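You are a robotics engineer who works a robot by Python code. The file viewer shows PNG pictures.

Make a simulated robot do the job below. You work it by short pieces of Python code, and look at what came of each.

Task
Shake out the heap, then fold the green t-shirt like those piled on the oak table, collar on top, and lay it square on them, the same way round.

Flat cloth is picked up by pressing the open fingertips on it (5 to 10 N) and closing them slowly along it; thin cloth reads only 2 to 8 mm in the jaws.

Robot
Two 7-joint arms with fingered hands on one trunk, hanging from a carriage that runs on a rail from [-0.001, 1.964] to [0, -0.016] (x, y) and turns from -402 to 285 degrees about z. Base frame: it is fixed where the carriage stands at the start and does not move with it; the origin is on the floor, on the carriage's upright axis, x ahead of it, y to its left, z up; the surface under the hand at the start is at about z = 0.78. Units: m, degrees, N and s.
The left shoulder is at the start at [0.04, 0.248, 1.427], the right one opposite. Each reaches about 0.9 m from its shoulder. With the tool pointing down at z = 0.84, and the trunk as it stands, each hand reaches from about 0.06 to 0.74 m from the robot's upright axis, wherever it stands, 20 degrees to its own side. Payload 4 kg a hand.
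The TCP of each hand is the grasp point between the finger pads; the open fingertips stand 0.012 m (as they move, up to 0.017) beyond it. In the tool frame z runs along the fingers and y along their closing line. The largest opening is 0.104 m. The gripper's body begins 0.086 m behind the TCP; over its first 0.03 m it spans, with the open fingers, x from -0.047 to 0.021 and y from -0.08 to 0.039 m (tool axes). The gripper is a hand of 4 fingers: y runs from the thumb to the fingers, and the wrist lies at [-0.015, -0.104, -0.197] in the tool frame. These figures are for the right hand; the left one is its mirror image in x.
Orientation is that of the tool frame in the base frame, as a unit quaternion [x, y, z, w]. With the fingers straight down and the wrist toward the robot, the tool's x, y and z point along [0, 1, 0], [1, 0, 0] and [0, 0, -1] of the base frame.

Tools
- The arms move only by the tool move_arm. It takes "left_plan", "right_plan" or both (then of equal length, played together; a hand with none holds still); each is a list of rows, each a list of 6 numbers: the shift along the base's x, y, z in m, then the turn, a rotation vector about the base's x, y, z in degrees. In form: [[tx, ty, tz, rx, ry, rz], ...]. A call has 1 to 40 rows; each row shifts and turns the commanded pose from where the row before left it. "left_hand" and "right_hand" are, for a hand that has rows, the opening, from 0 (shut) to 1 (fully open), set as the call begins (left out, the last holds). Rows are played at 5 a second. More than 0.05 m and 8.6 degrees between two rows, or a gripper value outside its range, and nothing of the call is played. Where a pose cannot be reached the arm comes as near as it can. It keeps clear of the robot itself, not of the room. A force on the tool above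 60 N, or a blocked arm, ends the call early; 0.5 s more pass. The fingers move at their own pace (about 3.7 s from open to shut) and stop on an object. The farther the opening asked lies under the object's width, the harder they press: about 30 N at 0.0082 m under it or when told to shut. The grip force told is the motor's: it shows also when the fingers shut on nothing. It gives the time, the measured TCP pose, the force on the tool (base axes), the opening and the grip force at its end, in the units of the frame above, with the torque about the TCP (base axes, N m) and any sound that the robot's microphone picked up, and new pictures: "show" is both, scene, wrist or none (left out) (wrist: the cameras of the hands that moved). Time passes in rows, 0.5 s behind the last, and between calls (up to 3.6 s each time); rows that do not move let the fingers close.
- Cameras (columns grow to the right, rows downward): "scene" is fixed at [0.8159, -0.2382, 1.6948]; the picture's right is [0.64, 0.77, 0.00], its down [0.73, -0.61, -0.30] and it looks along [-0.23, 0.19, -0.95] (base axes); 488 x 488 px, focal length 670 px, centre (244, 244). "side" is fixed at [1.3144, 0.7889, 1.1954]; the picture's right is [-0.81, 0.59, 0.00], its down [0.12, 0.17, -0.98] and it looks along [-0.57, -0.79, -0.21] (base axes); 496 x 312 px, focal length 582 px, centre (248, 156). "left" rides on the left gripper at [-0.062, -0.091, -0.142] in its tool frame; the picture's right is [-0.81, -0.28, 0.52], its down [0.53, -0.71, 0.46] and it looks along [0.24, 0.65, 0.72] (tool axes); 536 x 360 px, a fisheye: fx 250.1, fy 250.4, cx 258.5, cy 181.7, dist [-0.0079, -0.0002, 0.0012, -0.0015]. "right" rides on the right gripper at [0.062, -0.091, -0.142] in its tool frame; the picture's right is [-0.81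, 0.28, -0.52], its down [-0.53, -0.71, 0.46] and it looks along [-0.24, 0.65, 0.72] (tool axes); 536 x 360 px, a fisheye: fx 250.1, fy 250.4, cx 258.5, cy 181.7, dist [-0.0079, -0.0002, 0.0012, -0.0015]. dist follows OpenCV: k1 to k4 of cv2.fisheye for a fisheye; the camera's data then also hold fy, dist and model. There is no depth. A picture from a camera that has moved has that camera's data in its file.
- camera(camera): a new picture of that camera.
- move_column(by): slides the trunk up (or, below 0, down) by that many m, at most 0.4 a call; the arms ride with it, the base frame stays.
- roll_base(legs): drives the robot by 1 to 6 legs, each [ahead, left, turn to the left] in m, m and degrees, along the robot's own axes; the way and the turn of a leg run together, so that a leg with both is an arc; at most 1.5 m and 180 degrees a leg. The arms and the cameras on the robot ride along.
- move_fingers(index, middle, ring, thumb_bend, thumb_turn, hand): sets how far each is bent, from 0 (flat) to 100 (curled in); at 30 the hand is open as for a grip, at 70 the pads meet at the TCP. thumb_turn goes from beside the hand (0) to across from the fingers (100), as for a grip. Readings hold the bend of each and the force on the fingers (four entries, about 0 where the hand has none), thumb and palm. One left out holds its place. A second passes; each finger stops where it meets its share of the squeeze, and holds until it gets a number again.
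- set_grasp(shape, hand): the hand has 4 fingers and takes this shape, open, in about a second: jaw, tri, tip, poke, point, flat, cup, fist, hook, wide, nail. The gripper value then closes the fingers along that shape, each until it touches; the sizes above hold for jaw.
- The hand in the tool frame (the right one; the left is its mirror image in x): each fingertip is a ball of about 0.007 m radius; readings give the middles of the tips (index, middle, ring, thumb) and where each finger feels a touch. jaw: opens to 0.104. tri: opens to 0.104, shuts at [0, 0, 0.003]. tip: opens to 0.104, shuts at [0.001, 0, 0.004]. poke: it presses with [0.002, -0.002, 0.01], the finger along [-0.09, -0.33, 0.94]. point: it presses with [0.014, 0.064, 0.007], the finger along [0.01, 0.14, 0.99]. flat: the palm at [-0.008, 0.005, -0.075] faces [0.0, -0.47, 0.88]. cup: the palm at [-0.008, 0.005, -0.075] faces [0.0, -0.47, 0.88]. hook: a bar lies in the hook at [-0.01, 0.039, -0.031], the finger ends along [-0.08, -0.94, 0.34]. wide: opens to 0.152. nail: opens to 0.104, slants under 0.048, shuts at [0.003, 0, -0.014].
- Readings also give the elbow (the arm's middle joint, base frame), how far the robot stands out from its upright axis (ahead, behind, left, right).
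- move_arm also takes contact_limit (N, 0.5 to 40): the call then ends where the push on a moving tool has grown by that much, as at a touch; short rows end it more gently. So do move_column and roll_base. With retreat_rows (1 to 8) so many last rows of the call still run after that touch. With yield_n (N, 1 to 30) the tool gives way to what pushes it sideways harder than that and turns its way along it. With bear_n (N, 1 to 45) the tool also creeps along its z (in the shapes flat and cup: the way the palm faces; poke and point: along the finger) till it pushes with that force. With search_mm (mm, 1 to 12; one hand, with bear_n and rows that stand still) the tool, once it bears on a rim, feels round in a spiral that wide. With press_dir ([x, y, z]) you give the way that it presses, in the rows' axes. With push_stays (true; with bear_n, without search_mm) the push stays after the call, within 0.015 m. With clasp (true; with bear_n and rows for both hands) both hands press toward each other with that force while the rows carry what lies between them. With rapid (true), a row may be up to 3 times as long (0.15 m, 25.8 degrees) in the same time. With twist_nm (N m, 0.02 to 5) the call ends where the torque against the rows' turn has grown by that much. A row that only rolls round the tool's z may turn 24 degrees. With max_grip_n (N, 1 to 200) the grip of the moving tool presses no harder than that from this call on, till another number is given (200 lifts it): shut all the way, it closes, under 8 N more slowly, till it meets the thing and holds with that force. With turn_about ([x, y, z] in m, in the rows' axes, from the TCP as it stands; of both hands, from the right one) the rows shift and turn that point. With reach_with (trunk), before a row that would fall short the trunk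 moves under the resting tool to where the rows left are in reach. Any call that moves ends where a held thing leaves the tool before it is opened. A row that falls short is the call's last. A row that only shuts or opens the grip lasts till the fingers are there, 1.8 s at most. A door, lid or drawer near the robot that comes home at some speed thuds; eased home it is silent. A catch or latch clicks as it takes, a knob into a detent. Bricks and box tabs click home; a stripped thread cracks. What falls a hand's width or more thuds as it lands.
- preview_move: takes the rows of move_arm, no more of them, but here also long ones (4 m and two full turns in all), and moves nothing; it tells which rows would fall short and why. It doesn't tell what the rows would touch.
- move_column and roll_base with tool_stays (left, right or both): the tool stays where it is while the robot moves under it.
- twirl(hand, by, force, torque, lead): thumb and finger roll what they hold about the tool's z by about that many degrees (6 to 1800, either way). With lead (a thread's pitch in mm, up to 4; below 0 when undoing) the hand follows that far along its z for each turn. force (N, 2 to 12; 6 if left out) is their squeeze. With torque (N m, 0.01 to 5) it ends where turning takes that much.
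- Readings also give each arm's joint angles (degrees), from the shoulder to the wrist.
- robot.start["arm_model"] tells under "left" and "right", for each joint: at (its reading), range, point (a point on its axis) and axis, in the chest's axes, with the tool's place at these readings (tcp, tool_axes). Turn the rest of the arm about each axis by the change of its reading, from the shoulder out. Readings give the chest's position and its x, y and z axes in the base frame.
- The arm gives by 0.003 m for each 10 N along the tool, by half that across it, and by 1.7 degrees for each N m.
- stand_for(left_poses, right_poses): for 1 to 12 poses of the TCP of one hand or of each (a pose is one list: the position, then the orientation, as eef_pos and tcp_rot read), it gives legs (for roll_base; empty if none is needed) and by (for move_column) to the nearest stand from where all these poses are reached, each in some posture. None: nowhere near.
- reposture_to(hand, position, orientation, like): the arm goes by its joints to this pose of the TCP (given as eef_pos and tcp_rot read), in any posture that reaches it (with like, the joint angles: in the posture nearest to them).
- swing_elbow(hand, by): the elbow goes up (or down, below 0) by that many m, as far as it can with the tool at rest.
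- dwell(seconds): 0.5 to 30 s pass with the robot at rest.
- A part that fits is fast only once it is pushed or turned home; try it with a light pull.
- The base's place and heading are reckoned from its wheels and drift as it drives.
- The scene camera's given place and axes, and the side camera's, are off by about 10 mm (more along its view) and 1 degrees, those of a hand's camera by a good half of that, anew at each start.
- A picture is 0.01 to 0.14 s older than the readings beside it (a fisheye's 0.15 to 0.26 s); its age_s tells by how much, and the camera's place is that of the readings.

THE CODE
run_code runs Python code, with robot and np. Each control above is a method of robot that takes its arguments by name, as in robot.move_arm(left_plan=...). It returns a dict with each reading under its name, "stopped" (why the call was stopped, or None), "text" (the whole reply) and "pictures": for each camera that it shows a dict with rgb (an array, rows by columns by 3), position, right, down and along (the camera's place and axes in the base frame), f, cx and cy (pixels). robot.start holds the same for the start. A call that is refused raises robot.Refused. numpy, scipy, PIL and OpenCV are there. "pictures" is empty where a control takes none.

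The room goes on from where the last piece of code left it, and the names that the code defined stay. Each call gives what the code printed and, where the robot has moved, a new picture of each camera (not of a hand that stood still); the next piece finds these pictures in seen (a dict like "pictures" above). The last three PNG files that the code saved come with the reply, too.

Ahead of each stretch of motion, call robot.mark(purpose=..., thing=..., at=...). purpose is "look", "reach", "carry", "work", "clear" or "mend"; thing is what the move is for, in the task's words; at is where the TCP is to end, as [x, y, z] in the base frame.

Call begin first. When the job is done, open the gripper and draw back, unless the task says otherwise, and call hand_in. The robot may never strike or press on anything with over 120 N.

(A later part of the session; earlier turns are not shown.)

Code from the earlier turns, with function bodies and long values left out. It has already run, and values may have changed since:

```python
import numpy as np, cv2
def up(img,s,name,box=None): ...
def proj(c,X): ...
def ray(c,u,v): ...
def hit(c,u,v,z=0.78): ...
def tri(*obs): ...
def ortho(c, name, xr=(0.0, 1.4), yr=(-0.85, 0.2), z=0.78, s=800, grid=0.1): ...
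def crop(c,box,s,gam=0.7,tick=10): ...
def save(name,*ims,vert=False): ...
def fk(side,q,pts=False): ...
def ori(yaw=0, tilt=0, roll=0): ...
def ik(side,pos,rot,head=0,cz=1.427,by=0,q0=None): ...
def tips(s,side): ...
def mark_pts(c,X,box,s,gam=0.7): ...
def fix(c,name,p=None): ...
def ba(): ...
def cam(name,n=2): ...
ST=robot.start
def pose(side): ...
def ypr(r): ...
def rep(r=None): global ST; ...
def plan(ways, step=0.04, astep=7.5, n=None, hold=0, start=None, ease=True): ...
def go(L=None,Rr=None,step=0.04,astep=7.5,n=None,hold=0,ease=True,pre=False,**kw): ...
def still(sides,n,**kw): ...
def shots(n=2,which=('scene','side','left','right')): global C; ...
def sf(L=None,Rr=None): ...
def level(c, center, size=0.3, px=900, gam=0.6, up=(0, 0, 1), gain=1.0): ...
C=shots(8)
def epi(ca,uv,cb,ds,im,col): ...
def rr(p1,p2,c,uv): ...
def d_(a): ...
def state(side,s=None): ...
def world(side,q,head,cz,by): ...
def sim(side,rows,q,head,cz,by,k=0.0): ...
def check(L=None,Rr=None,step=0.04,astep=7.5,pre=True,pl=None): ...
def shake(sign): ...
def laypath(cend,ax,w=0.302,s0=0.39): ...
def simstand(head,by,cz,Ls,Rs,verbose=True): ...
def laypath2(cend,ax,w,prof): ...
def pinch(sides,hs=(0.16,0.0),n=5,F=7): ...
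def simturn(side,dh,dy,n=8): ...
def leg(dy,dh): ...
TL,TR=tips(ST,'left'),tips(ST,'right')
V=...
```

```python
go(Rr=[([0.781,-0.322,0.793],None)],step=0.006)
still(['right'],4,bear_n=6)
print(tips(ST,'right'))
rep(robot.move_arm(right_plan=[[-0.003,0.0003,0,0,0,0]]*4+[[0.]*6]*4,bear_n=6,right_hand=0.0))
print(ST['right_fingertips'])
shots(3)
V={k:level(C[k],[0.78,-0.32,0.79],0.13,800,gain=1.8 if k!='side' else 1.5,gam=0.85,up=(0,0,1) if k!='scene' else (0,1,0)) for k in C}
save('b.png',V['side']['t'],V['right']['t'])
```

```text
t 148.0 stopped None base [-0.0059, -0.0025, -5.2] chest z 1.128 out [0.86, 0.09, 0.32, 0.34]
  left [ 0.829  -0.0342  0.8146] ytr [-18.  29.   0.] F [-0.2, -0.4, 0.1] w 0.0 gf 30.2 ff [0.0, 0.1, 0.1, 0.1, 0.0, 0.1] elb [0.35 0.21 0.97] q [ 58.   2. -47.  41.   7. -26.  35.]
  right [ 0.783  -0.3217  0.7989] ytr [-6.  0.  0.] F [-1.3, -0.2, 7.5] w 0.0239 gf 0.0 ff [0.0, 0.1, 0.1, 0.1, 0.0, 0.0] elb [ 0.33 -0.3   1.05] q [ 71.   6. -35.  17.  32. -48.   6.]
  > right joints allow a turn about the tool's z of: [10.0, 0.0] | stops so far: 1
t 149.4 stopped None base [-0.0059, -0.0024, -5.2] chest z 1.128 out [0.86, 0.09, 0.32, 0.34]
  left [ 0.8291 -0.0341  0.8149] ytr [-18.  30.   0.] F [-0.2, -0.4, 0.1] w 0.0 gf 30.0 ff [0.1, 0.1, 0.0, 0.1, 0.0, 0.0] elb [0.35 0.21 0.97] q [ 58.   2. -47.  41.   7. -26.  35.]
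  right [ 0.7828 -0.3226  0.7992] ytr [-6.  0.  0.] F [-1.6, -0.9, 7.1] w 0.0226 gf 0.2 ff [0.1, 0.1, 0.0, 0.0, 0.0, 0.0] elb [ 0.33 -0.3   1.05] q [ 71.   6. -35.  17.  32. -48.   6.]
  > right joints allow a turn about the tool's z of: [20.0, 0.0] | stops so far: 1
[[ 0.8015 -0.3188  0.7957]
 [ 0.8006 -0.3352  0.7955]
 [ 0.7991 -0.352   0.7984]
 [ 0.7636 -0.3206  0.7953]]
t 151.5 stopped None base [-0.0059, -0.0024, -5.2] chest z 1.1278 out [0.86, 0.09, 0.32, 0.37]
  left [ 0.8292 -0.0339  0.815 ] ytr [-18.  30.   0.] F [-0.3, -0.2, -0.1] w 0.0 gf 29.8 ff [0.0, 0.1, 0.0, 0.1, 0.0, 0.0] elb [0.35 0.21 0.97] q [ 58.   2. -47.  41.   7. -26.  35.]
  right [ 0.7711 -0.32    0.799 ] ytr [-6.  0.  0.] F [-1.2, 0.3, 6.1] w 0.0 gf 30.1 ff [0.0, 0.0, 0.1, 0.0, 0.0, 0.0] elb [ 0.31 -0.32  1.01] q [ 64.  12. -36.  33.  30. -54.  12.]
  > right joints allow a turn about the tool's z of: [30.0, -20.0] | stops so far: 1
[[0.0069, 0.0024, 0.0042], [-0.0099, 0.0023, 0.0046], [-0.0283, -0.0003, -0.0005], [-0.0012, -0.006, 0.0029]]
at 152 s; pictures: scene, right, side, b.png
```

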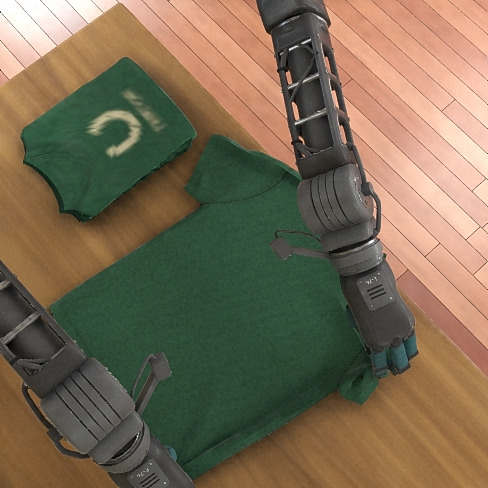

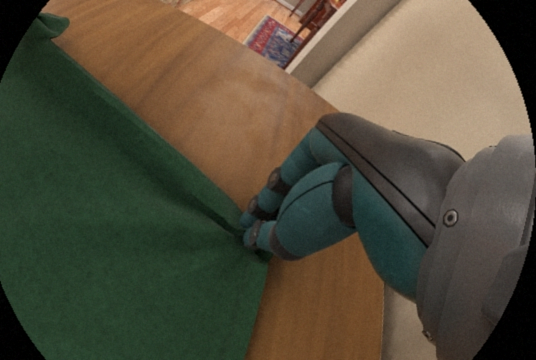

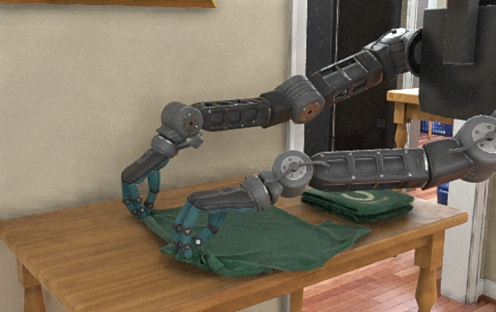

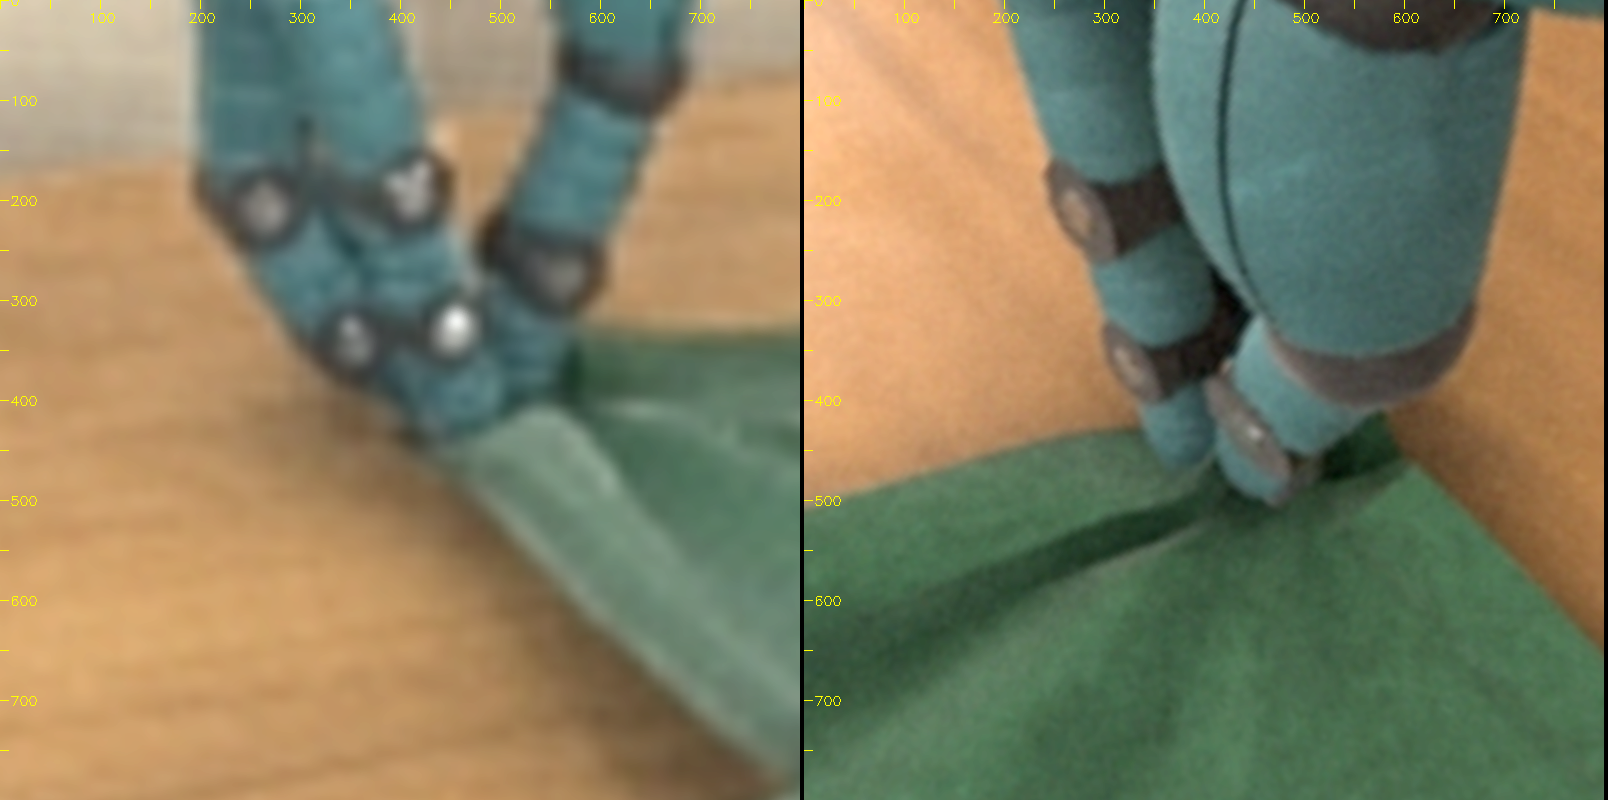

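```python
O=np.array([0.642,-0.25,0]); AX=d_(84.1); LT=d_(-5.9)
def la(p): return float((np.array(p)-O)@LT),float((np.array(p)-O)@AX)
def W(lat,al,z): p=O+LT*lat+AX*al; p[2]=z; return p
alL=la(pose('left')[0])[1]; alR=la(pose('right')[0])[1]; print(la(pose('left')[0]),la(pose('right')[0]))
robot.mark(purpose='work',thing='green t-shirt, fold the far side in',at=list(W(0.005,alL,0.81)))
Lw=[(W(0.150,alL,0.842),ori(-18,31)),(W(0.122,alL,0.864),ori(-18,32)),(W(0.085,alL,0.874),ori(-18,33))]
Rw=[(W(0.126,alR,0.818),ori(-7,3)),(W(0.110,alR,0.836),ori(-9,6)),(W(0.088,alR,0.845),ori(-11,9))]
Rw2=Rw+[(W(0.046,alR,0.818),ori(-18,14))]
check(None,Rw2,0.015,pre=False)
check(Lw,Rw,0.015)
go(L=Lw,Rr=Rw,step=0.014)
shots(2)
V={k:level(C[k],[0.72,-0.15,0.80],0.5,800,gain=1.6 if k!='side' else 1.5,gam=0.85,up=(0,0,1) if k!='scene' else (0,1,0)) for k in C}
save('b.png',V['side']['t'],V['scene']['t'])
```

```text
(0.16399490016461102, 0.234198041665594) (0.13561161126493446, -0.05635868069896863)
right rows 9 elbow min y -0.406 min z 0.917 | wrist min y -0.323 min z 0.984 | err 0.000 end q [ 40.  28. -36.  85.   9. -67.  46.] elbow [ 0.21 -0.41  0.92]
left rows 8 elbow min y 0.212 min z 0.919 | wrist min y 0.037 min z 0.941 | err 0.000 end q [ 45.  14. -45.  79.   2. -43.  40.] elbow [0.31 0.28 0.92]
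right rows 8 elbow min y -0.390 min z 0.953 | wrist min y -0.323 min z 0.999 | err 0.000 end q [ 50.  24. -36.  72.  21. -65.  31.] elbow [ 0.26 -0.39  0.95]
every row is in reach
t 153.9 stopped None base [-0.0059, -0.0024, -5.2] chest z 1.1278 out [0.78, 0.09, 0.39, 0.44]
  left [ 0.7501 -0.0252  0.8739] ytr [-18.  33.  -0.] F [0.0, -0.7, 0.3] w 0.0 gf 30.1 ff [0.1, 0.0, 0.0, 0.0, 0.0, 0.1] elb [0.31 0.28 0.92] q [ 45.  14. -44.  79.   1. -44.  39.]
  right [ 0.7221 -0.3165  0.8406] ytr [-11.   9.  -0.] F [-0.1, 0.2, -0.1] w 0.0 gf 30.4 ff [0.1, 0.1, 0.1, 0.0, 0.0, 0.0] elb [ 0.25 -0.39  0.95] q [ 50.  24. -35.  71.  21. -65.  30.]
  > left joints allow a turn about the tool's z of: [40.0, -110.0] | right joints allow a turn about the tool's z of: [80.0, -80.0] | stops so far: 1
at 154 s; pictures: scene, right, left, side, b.png
```

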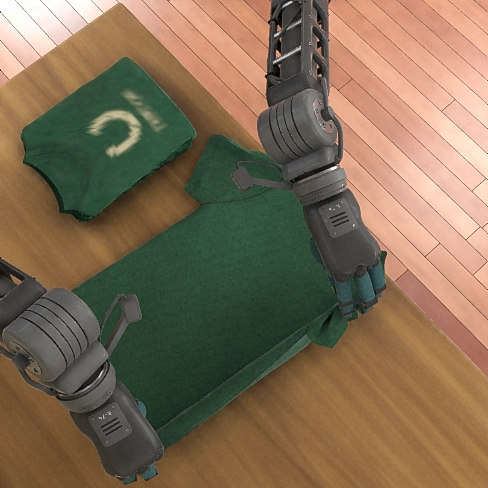

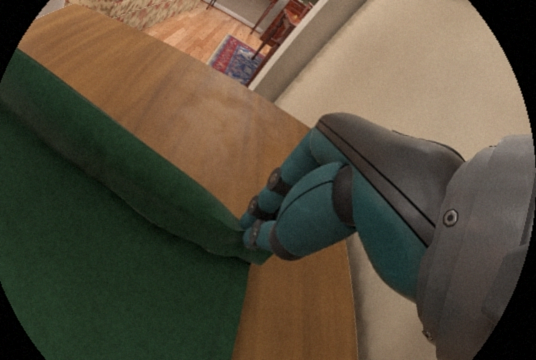

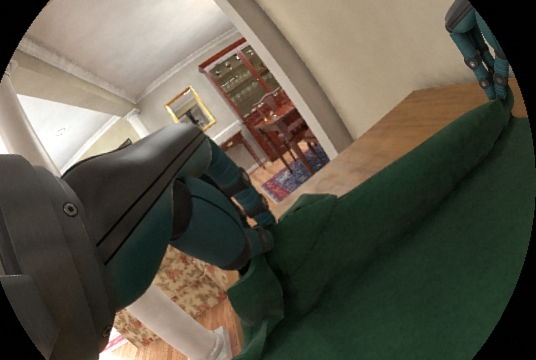

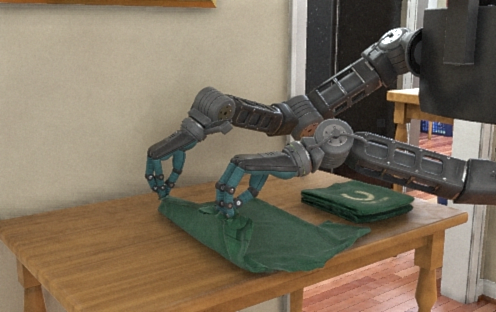

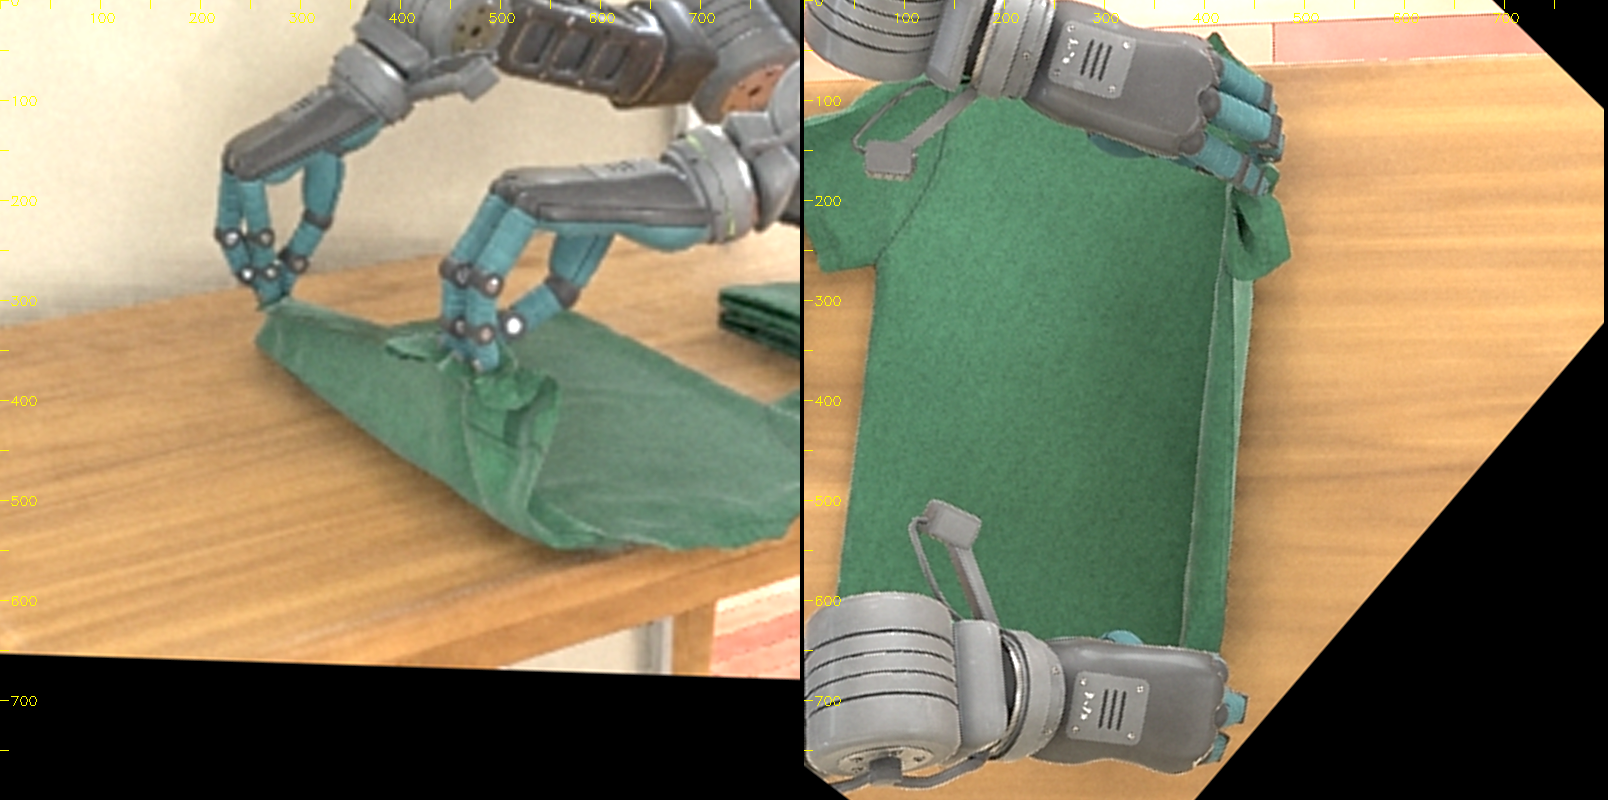

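```python
Lw=[(W(0.052,alL,0.864),ori(-18,35)),(W(0.022,alL,0.84),ori(-18,36)),(W(0.004,alL,0.812),ori(-18,36))]
Rw=[(W(0.068,alR,0.840),ori(-15,15)),(W(0.052,alR,0.829),ori(-19,20)),(W(0.043,alR,0.816),ori(-22,24))]
check(Lw,Rw,0.015)
print(sim('left',np.array(plan({'left':Lw})['left_plan']),*state('left'))[-1])
```

```text
left rows 9 elbow min y 0.280 min z 0.861 | wrist min y 0.049 min z 0.910 | err 0.000 end q [ 28.  18. -43.  94. -14. -42.  48.] elbow [0.24 0.31 0.86]
right rows 9 elbow min y -0.403 min z 0.896 | wrist min y -0.303 min z 0.954 | err 0.000 end q [ 34.  27. -36.  89.  -7. -63.  55.] elbow [ 0.19 -0.4   0.9 ]
every row is in reach
(array([ 28.3898,  18.1542, -43.0718,  93.5145, -14.1696, -41.9262,
        47.9313]), array([0.2385, 0.3067, 0.8615]), array([0.4835, 0.0574, 0.9104]), np.float64(5.20499847896197e-12))
at 154 s; pictures: scene, side
```

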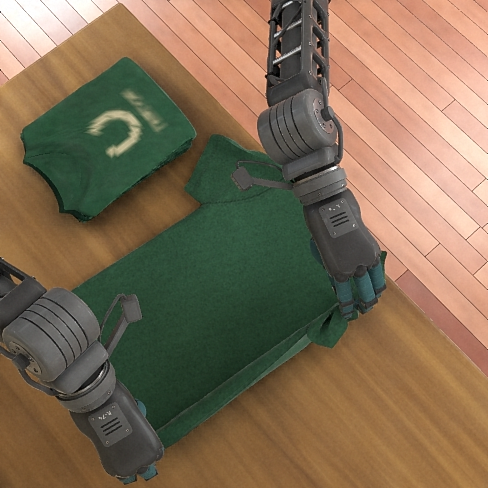

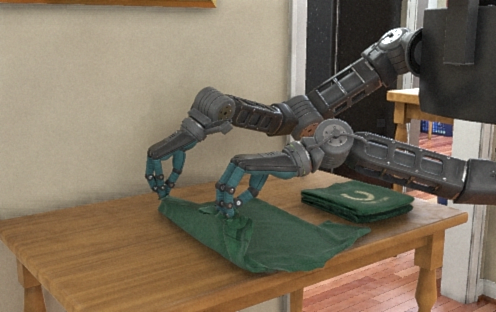

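```python
go(L=Lw,Rr=Rw,step=0.013)
shots(2)
V={k:level(C[k],[0.68,-0.15,0.80],0.5,800,gain=1.6 if k!='side' else 1.5,gam=0.85,up=(0,0,1) if k!='scene' else (0,1,0)) for k in C}
save('b.png',V['side']['t'][200:650])
save('a.png',ortho(C['scene'],None,(0.35,0.85),(-0.40,0.15),z=0.79,s=1600,grid=0.05))
```

```text
t 156.8 stopped None base [-0.0059, -0.0024, -5.2] chest z 1.1275 out [0.73, 0.09, 0.41, 0.46]
  left [ 0.6706 -0.018   0.8119] ytr [-18.  36.   0.] F [0.4, -0.4, -0.1] w 0.0 gf 29.6 ff [0.0, 0.0, 0.0, 0.0, 0.0, 0.1] elb [0.24 0.31 0.86] q [ 29.  18. -44.  93. -14. -42.  48.]
  right [ 0.6791 -0.3099  0.8166] ytr [-22.  24.  -0.] F [0.0, 0.5, -0.2] w 0.0 gf 29.7 ff [0.0, 0.1, 0.0, 0.0, 0.0, 0.0] elb [ 0.19 -0.4   0.9 ] q [ 35.  27. -36.  89.  -6. -64.  55.]
  > left joints allow a turn about the tool's z of: [60.0, -60.0] | right joints allow a turn about the tool's z of: [130.0, -160.0] | stops so far: 1
at 157 s; pictures: scene, right, left, side, b.png, a.png
```

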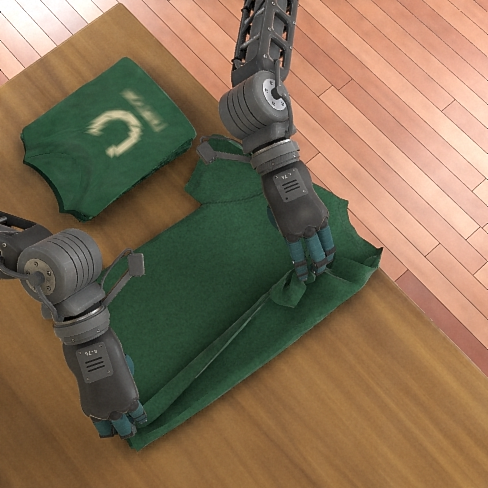

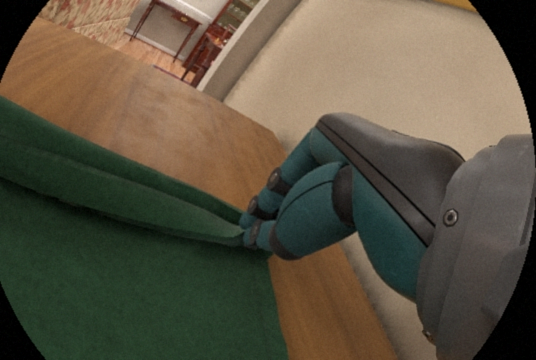

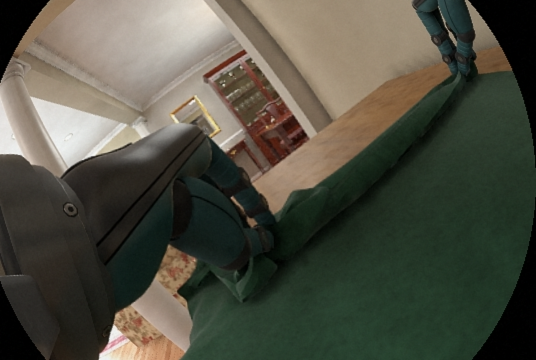

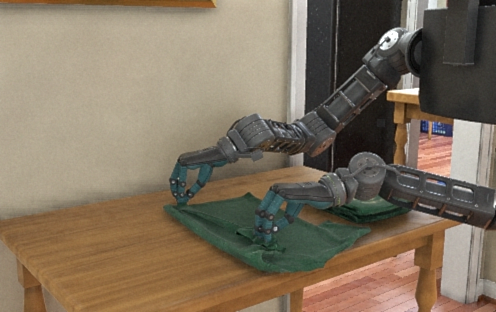

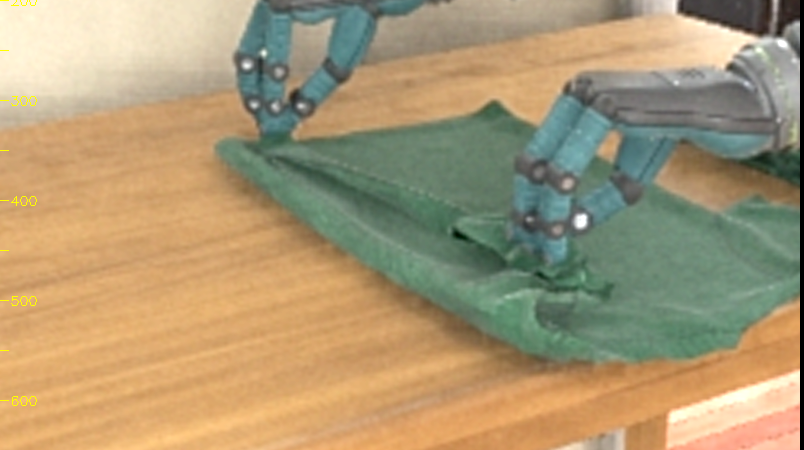

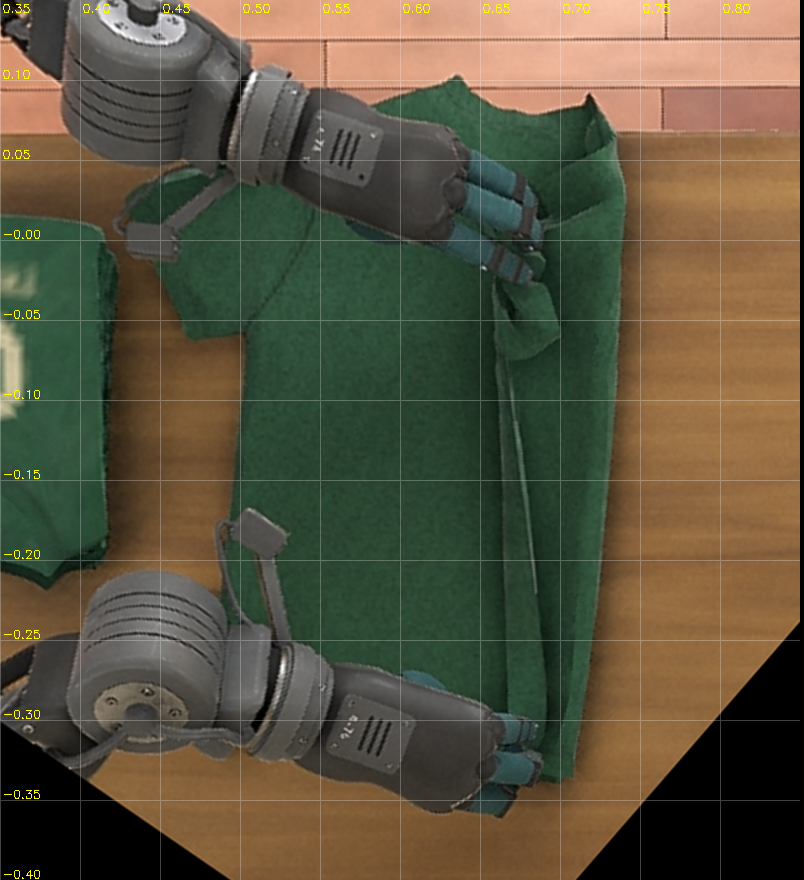

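```python
go(L=[(W(0.017,alL,0.811),ori(-18,33))],Rr=[(W(0.050,alR,0.816),ori(-22,22))],n=3)
still(['left','right'],3,left_hand=0.24,right_hand=0.2)
shots(2)
V={k:level(C[k],[0.68,-0.15,0.80],0.5,800,gain=1.6 if k!='side' else 1.5,gam=0.85,up=(0,0,1) if k!='scene' else (0,1,0)) for k in C}
save('b.png',V['side']['t'][200:650])
save('a.png',ortho(C['scene'],None,(0.35,0.85),(-0.40,0.15),z=0.79,s=1600,grid=0.05))
```

```text
t 157.9 stopped None base [-0.0059, -0.0024, -5.2] chest z 1.1275 out [0.74, 0.09, 0.41, 0.46]
  left [ 0.6819 -0.0182  0.8105] ytr [-18.  33.   0.] F [-0.6, -0.3, 0.4] w 0.0 gf 29.8 ff [0.0, 0.2, 0.0, 0.0, 0.0, 0.1] elb [0.26 0.3  0.87] q [ 32.  18. -44.  90.  -9. -44.  46.]
  right [ 0.6855 -0.3111  0.8154] ytr [-23.  22.   0.] F [-0.2, 0.4, -0.3] w 0.0 gf 29.8 ff [0.0, 0.1, 0.0, 0.0, 0.2, 0.0] elb [ 0.2 -0.4  0.9] q [ 36.  26. -36.  87.  -4. -64.  54.]
  > left joints allow a turn about the tool's z of: [50.0, -70.0] | right joints allow a turn about the tool's z of: [110.0, -140.0] | stops so far: 1
t 159.3 stopped None base [-0.0059, -0.0024, -5.2] chest z 1.1275 out [0.75, 0.09, 0.41, 0.46]
  left [ 0.6819 -0.0183  0.8106] ytr [-18.  33.   0.] F [-0.7, -0.3, 0.3] w 0.0257 gf 0.0 ff [0.0, 0.1, 0.1, 0.0, 0.1, 0.0] elb [0.26 0.3  0.87] q [ 32.  18. -44.  90.  -9. -44.  46.]
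  right [ 0.6857 -0.3113  0.8155] ytr [-22.  22.   1.] F [0.0, 0.4, -0.3] w 0.0214 gf 0.0 ff [0.0, 0.0, 0.0, 0.1, 0.1, 0.0] elb [ 0.2 -0.4  0.9] q [ 36.  26. -36.  87.  -5. -64.  54.]
  > left joints allow a turn about the tool's z of: [50.0, -70.0] | right joints allow a turn about the tool's z of: [110.0, -140.0] | stops so far: 1
at 159 s; pictures: scene, right, left, side, b.png, a.png
```

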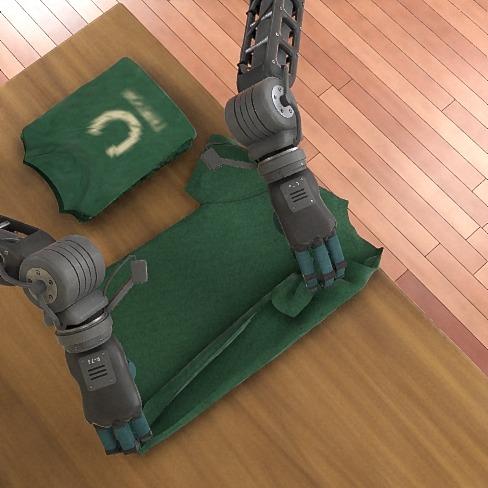

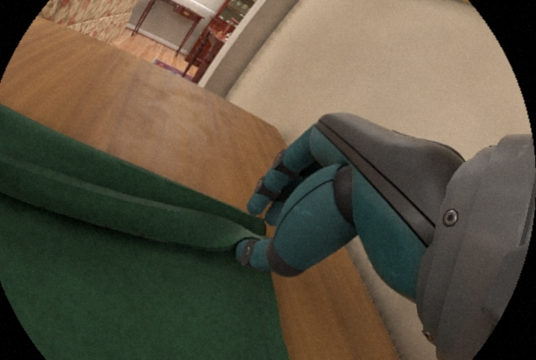

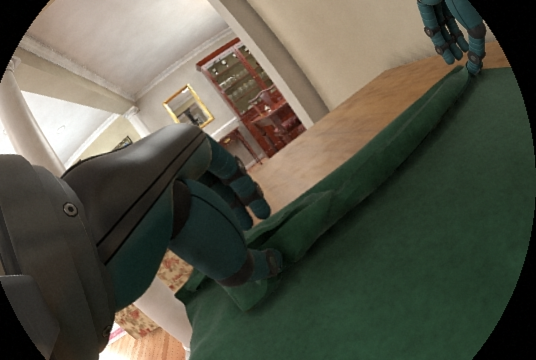

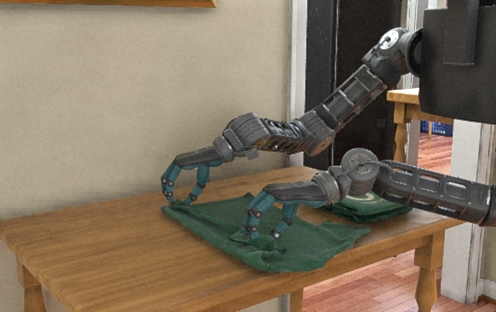

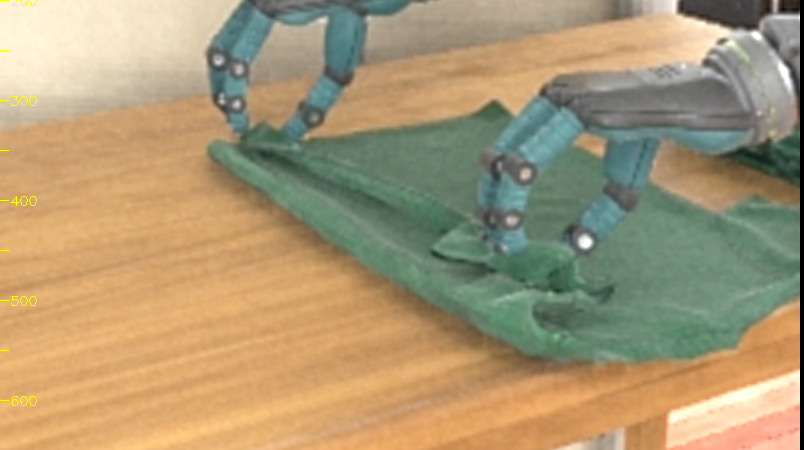

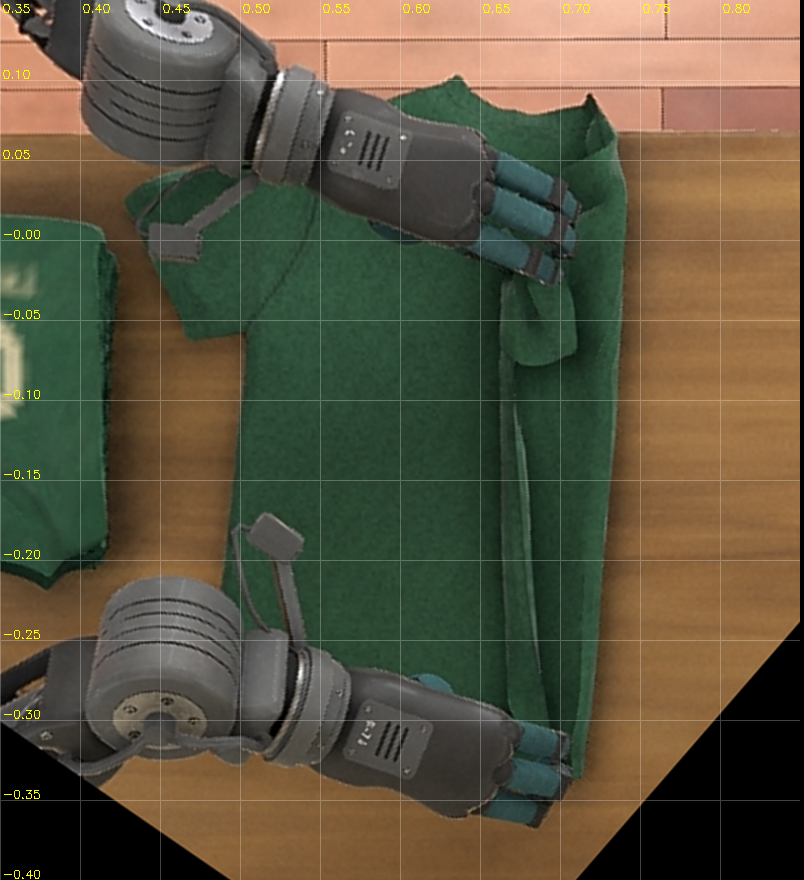

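```python
robot.mark(purpose='work',thing='green t-shirt, smooth the folded side',at=[0.59,-0.03,0.808])
oL=ori(-10,0); oR=ori(-18,2)
Lw=[([0.695,-0.035,0.828],ori(-14,15)),([0.703,-0.045,0.822],oL),([0.702,-0.045,0.807],oL)]
Rw=[([0.686,-0.309,0.818],ori(-20,12)),([0.685,-0.307,0.816],oR),([0.684,-0.306,0.812],oR)]
check(Lw,Rw,0.015,pre=False)
go(L=Lw,Rr=Rw,step=0.015)
Lw=[([0.66,-0.041,0.806],None),([0.62,-0.037,0.804],None),([0.585,-0.033,0.804],None)]
Rw=[([0.665,-0.304,0.810],None),([0.645,-0.302,0.809],None),([0.625,-0.30,0.809],ori(-22,2))]
check(Lw,Rw,0.015,pre=False)
shots(2)
V={k:level(C[k],[0.68,-0.15,0.80],0.4,800,gain=1.6 if k!='side' else 1.5,gam=0.85,up=(0,0,1) if k!='scene' else (0,1,0)) for k in C}
save('b.png',V['side']['t'][200:650])
```

```text
left rows 7 elbow min y 0.210 min z 0.879 | wrist min y -0.013 min z 0.937 | err 0.000 end q [ 53.   3. -44.  63.  16. -72.  34.] elbow [0.33 0.21 0.95]
right rows 7 elbow min y -0.397 min z 0.903 | wrist min y -0.287 min z 0.965 | err 0.000 end q [ 46.  23. -34.  76.  17. -74.  38.] elbow [ 0.24 -0.38  0.93]
t 161.2 stopped None base [-0.0059, -0.0024, -5.2] chest z 1.1274 out [0.76, 0.09, 0.32, 0.44]
  left [ 0.7028 -0.0453  0.8072] ytr [-10.   0.  -0.] F [-0.2, -0.5, -0.1] w 0.0257 gf 0.1 ff [0.1, 0.1, 0.0, 0.0, 0.0, 0.0] elb [0.33 0.21 0.95] q [ 53.   3. -44.  63.  16. -72.  34.]
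  right [ 0.6841 -0.306   0.8125] ytr [-18.   2.  -0.] F [0.0, 0.4, 0.2] w 0.0214 gf 0.1 ff [0.0, 0.0, 0.0, 0.0, 0.0, 0.0] elb [ 0.24 -0.38  0.93] q [ 46.  23. -34.  76.  17. -74.  37.]
  > left joints allow a turn about the tool's z of: [70.0, -60.0] | right joints allow a turn about the tool's z of: [80.0, -90.0] | stops so far: 1
left rows 9 elbow min y 0.215 min z 0.889 | wrist min y -0.012 min z 1.000 | err 0.000 end q [ 39.  12. -46.  95.  11. -85.  43.] elbow [0.28 0.27 0.89]
right rows 9 elbow min y -0.405 min z 0.908 | wrist min y -0.286 min z 1.003 | err 0.000 end q [ 37.  27. -33.  92.  14. -82.  45.] elbow [ 0.2  -0.41  0.91]
at 161 s; pictures: scene, right, left, side, b.png
```

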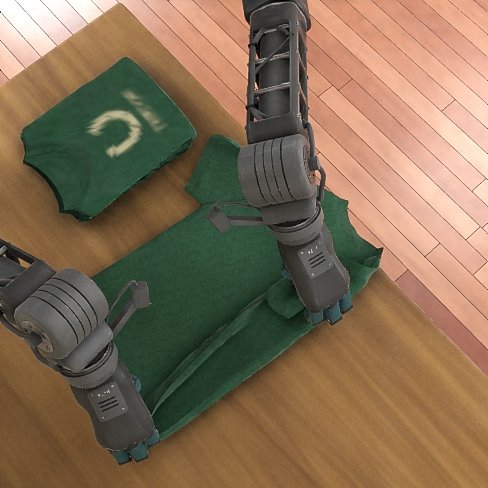

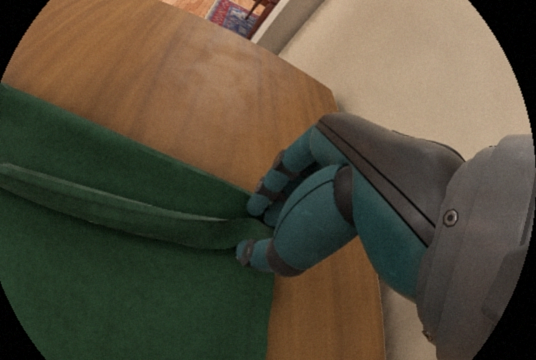

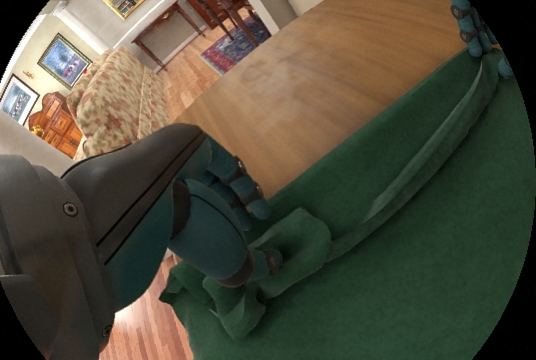

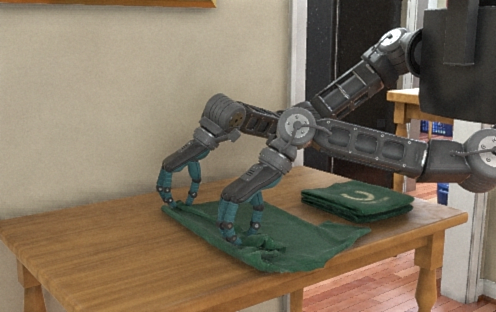

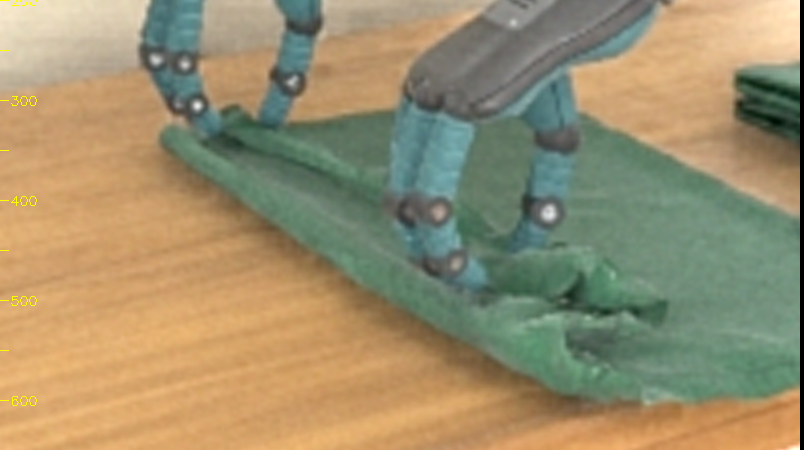

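```python
Lw=[([0.66,-0.041,0.808],ori(-10,-5)),([0.615,-0.037,0.806],None),([0.57,-0.033,0.806],None)]
Rw=[([0.665,-0.304,0.810],None),([0.645,-0.302,0.809],None),([0.625,-0.30,0.809],ori(-24,2))]
go(L=Lw,Rr=Rw,step=0.014,left_hand=0.5)
shots(2)
V={k:level(C[k],[0.68,-0.15,0.80],0.4,800,gain=1.6 if k!='side' else 1.5,gam=0.85,up=(0,0,1) if k!='scene' else (0,1,0)) for k in C}
save('b.png',V['side']['t'][200:650])
save('a.png',ortho(C['scene'],None,(0.35,0.85),(-0.40,0.15),z=0.79,s=1600,grid=0.05))
```

```text
t 163.9 stopped None base [-0.0059, -0.0024, -5.2] chest z 1.1277 out [0.7, 0.09, 0.37, 0.46]
  left [ 0.5694 -0.0328  0.8055] ytr [-10.  -5.   0.] F [0.0, 0.2, 0.2] w 0.0515 gf 0.1 ff [0.0, 0.0, 0.1, 0.0, 0.0, 0.1] elb [0.29 0.27 0.9 ] q [ 41.  12. -47.  95.  17. -90.  43.]
  right [ 0.6249 -0.3001  0.8082] ytr [-24.   2.   0.] F [0.6, 0.0, -0.1] w 0.0214 gf 0.1 ff [0.0, 0.0, 0.0, 0.0, 0.1, 0.0] elb [ 0.2  -0.4   0.91] q [ 38.  27. -33.  91.  13. -83.  48.]
  > left joints allow a turn about the tool's z of: [140.0, -50.0] | right joints allow a turn about the tool's z of: [110.0, -130.0] | stops so far: 1
at 164 s; pictures: scene, right, left, side, b.png, a.png
```

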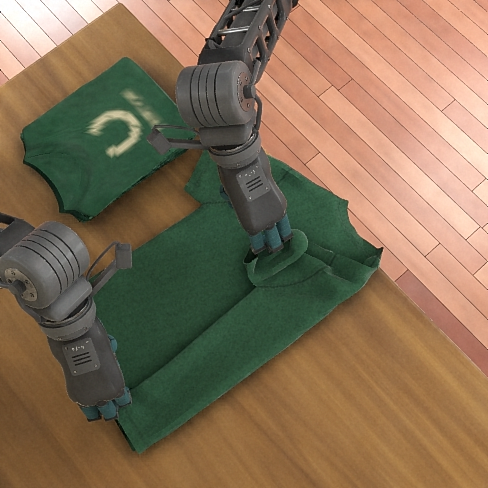

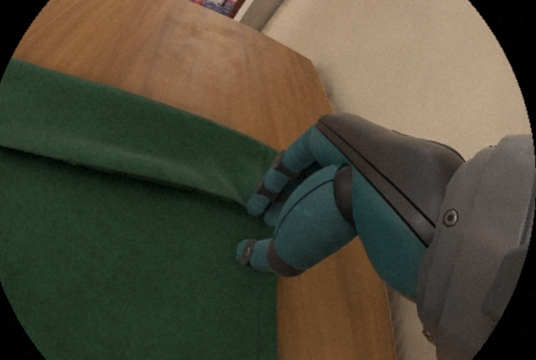

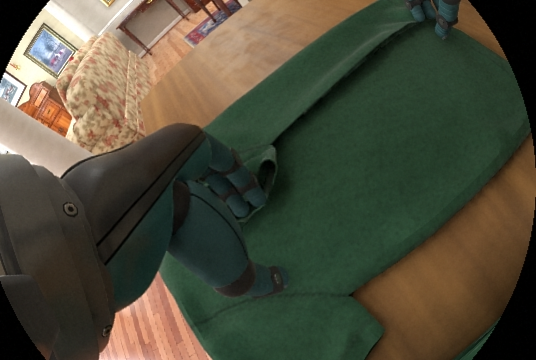

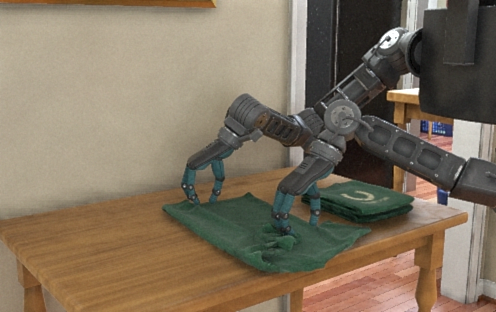

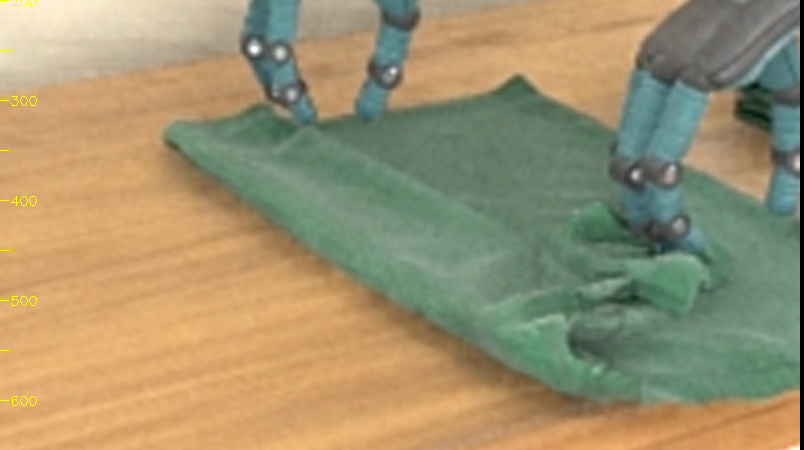

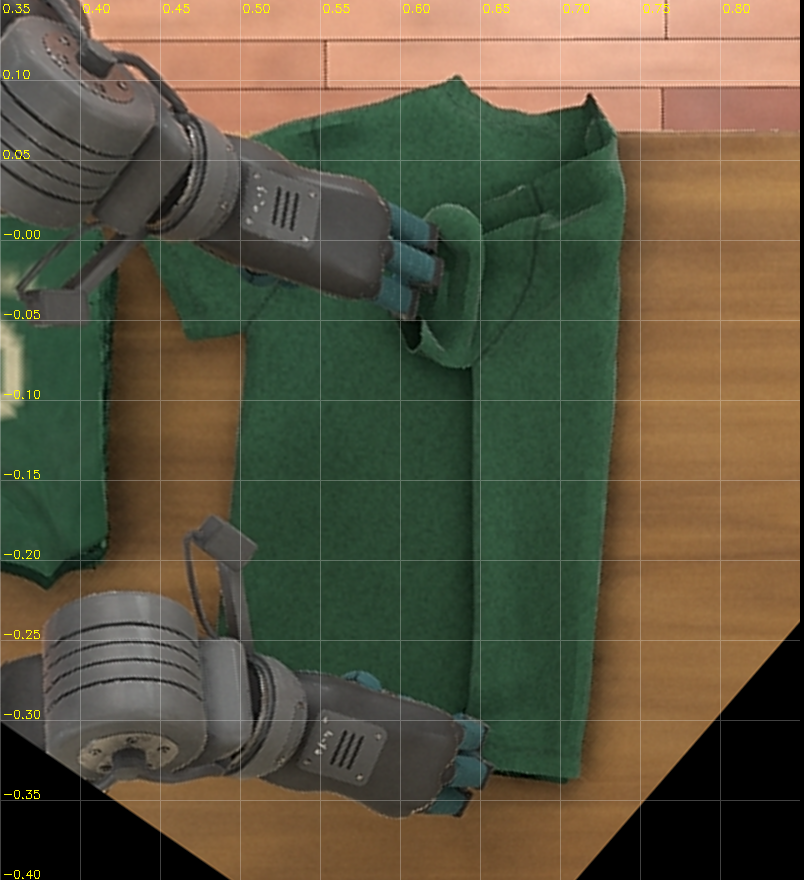

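```python
go(L=[([0.555,-0.031,0.802],None),([0.535,-0.029,0.803],None),([0.525,-0.028,0.815],None)],Rr=[([0.618,-0.30,0.81],None),([0.612,-0.298,0.814],None),([0.608,-0.297,0.822],None)],step=0.012)
robot.mark(purpose='reach',thing='green t-shirt, near sleeve and near hem corner',at=[0.465,-0.012,0.79])
rep(robot.move_column(by=0.07))
h=np.radians(ST['robot x, y, heading'][2]-7.5); dy=0.13
rep(robot.roll_base(legs=[[dy*np.sin(np.radians(-5.2)),dy*np.cos(np.radians(-5.2)),-15]]))
shots(3)
V={k:level(C[k],[0.62,-0.12,0.80],0.45,800,gain=1.6 if k!='side' else 1.5,gam=0.85,up=(0,0,1) if k!='scene' else (0,1,0)) for k in C}
save('b.png',V['side']['t'][200:650])
save('a.png',ortho(C['scene'],None,(0.35,0.85),(-0.40,0.15),z=0.787,s=1800,grid=0.05))
```

```text
t 165.5 stopped None base [-0.0059, -0.0024, -5.2] chest z 1.1277 out [0.68, 0.09, 0.38, 0.47]
  left [ 0.5256 -0.0276  0.8156] ytr [-10.  -5.   0.] F [-0.2, -0.2, -0.2] w 0.0515 gf 0.1 ff [0.1, 0.0, 0.0, 0.0, 0.0, 0.0] elb [0.28 0.28 0.88] q [ 37.  14. -48. 105.  16. -95.  46.]
  right [ 0.6084 -0.2974  0.8224] ytr [-24.   2.   0.] F [0.0, -0.1, -0.2] w 0.0214 gf 0.1 ff [0.0, 0.0, 0.0, 0.1, 0.0, 0.0] elb [ 0.2  -0.41  0.91] q [ 36.  28. -32.  96.  14. -86.  48.]
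  > left joints allow a turn about the tool's z of: [210.0, -40.0] | right joints allow a turn about the tool's z of: [60.0, -150.0] | stops so far: 1
t 166.9 stopped None base [-0.0059, -0.0024, -5.2] chest z 1.1984 out [0.68, 0.09, 0.38, 0.47]
  left [ 0.5247 -0.028   0.884 ] ytr [-10.  -5.   0.] F [0.0, -0.4, 0.1] w 0.0515 gf 0.1 ff [0.0, 0.1, 0.1, 0.0, 0.1, 0.1] elb [0.28 0.28 0.96] q [ 37.  15. -48. 104.  16. -95.  46.]
  right [ 0.6078 -0.2966  0.8909] ytr [-24.   2.  -0.] F [-0.1, 0.0, 0.2] w 0.0214 gf 0.1 ff [0.0, 0.0, 0.1, 0.1, 0.0, 0.1] elb [ 0.2  -0.41  0.98] q [ 36.  29. -33.  96.  14. -86.  48.]
  > stops so far: 1
t 168.7 stopped None base [0.0002, 0.127, -20.2] chest z 1.1984 out [0.68, 0.09, 0.38, 0.47]
  left [ 0.5001 -0.0349  0.8854] ytr [-25.  -5.   0.] F [-0.1, -0.3, -0.1] w 0.0515 gf 0.0 ff [0.1, 0.0, 0.0, 0.0, 0.0, 0.0] elb [0.34 0.33 0.96] q [ 37.  15. -48. 105.  16. -95.  46.]
  right [ 0.5111 -0.3156  0.8924] ytr [-39.   2.   0.] F [0.2, -0.2, -0.2] w 0.0214 gf 0.1 ff [0.0, 0.1, 0.0, 0.0, 0.0, 0.1] elb [ 0.08 -0.32  0.98] q [ 37.  29. -33.  96.  14. -86.  48.]
  > stops so far: 1
at 169 s; pictures: scene, right, left, side, b.png, a.png
```

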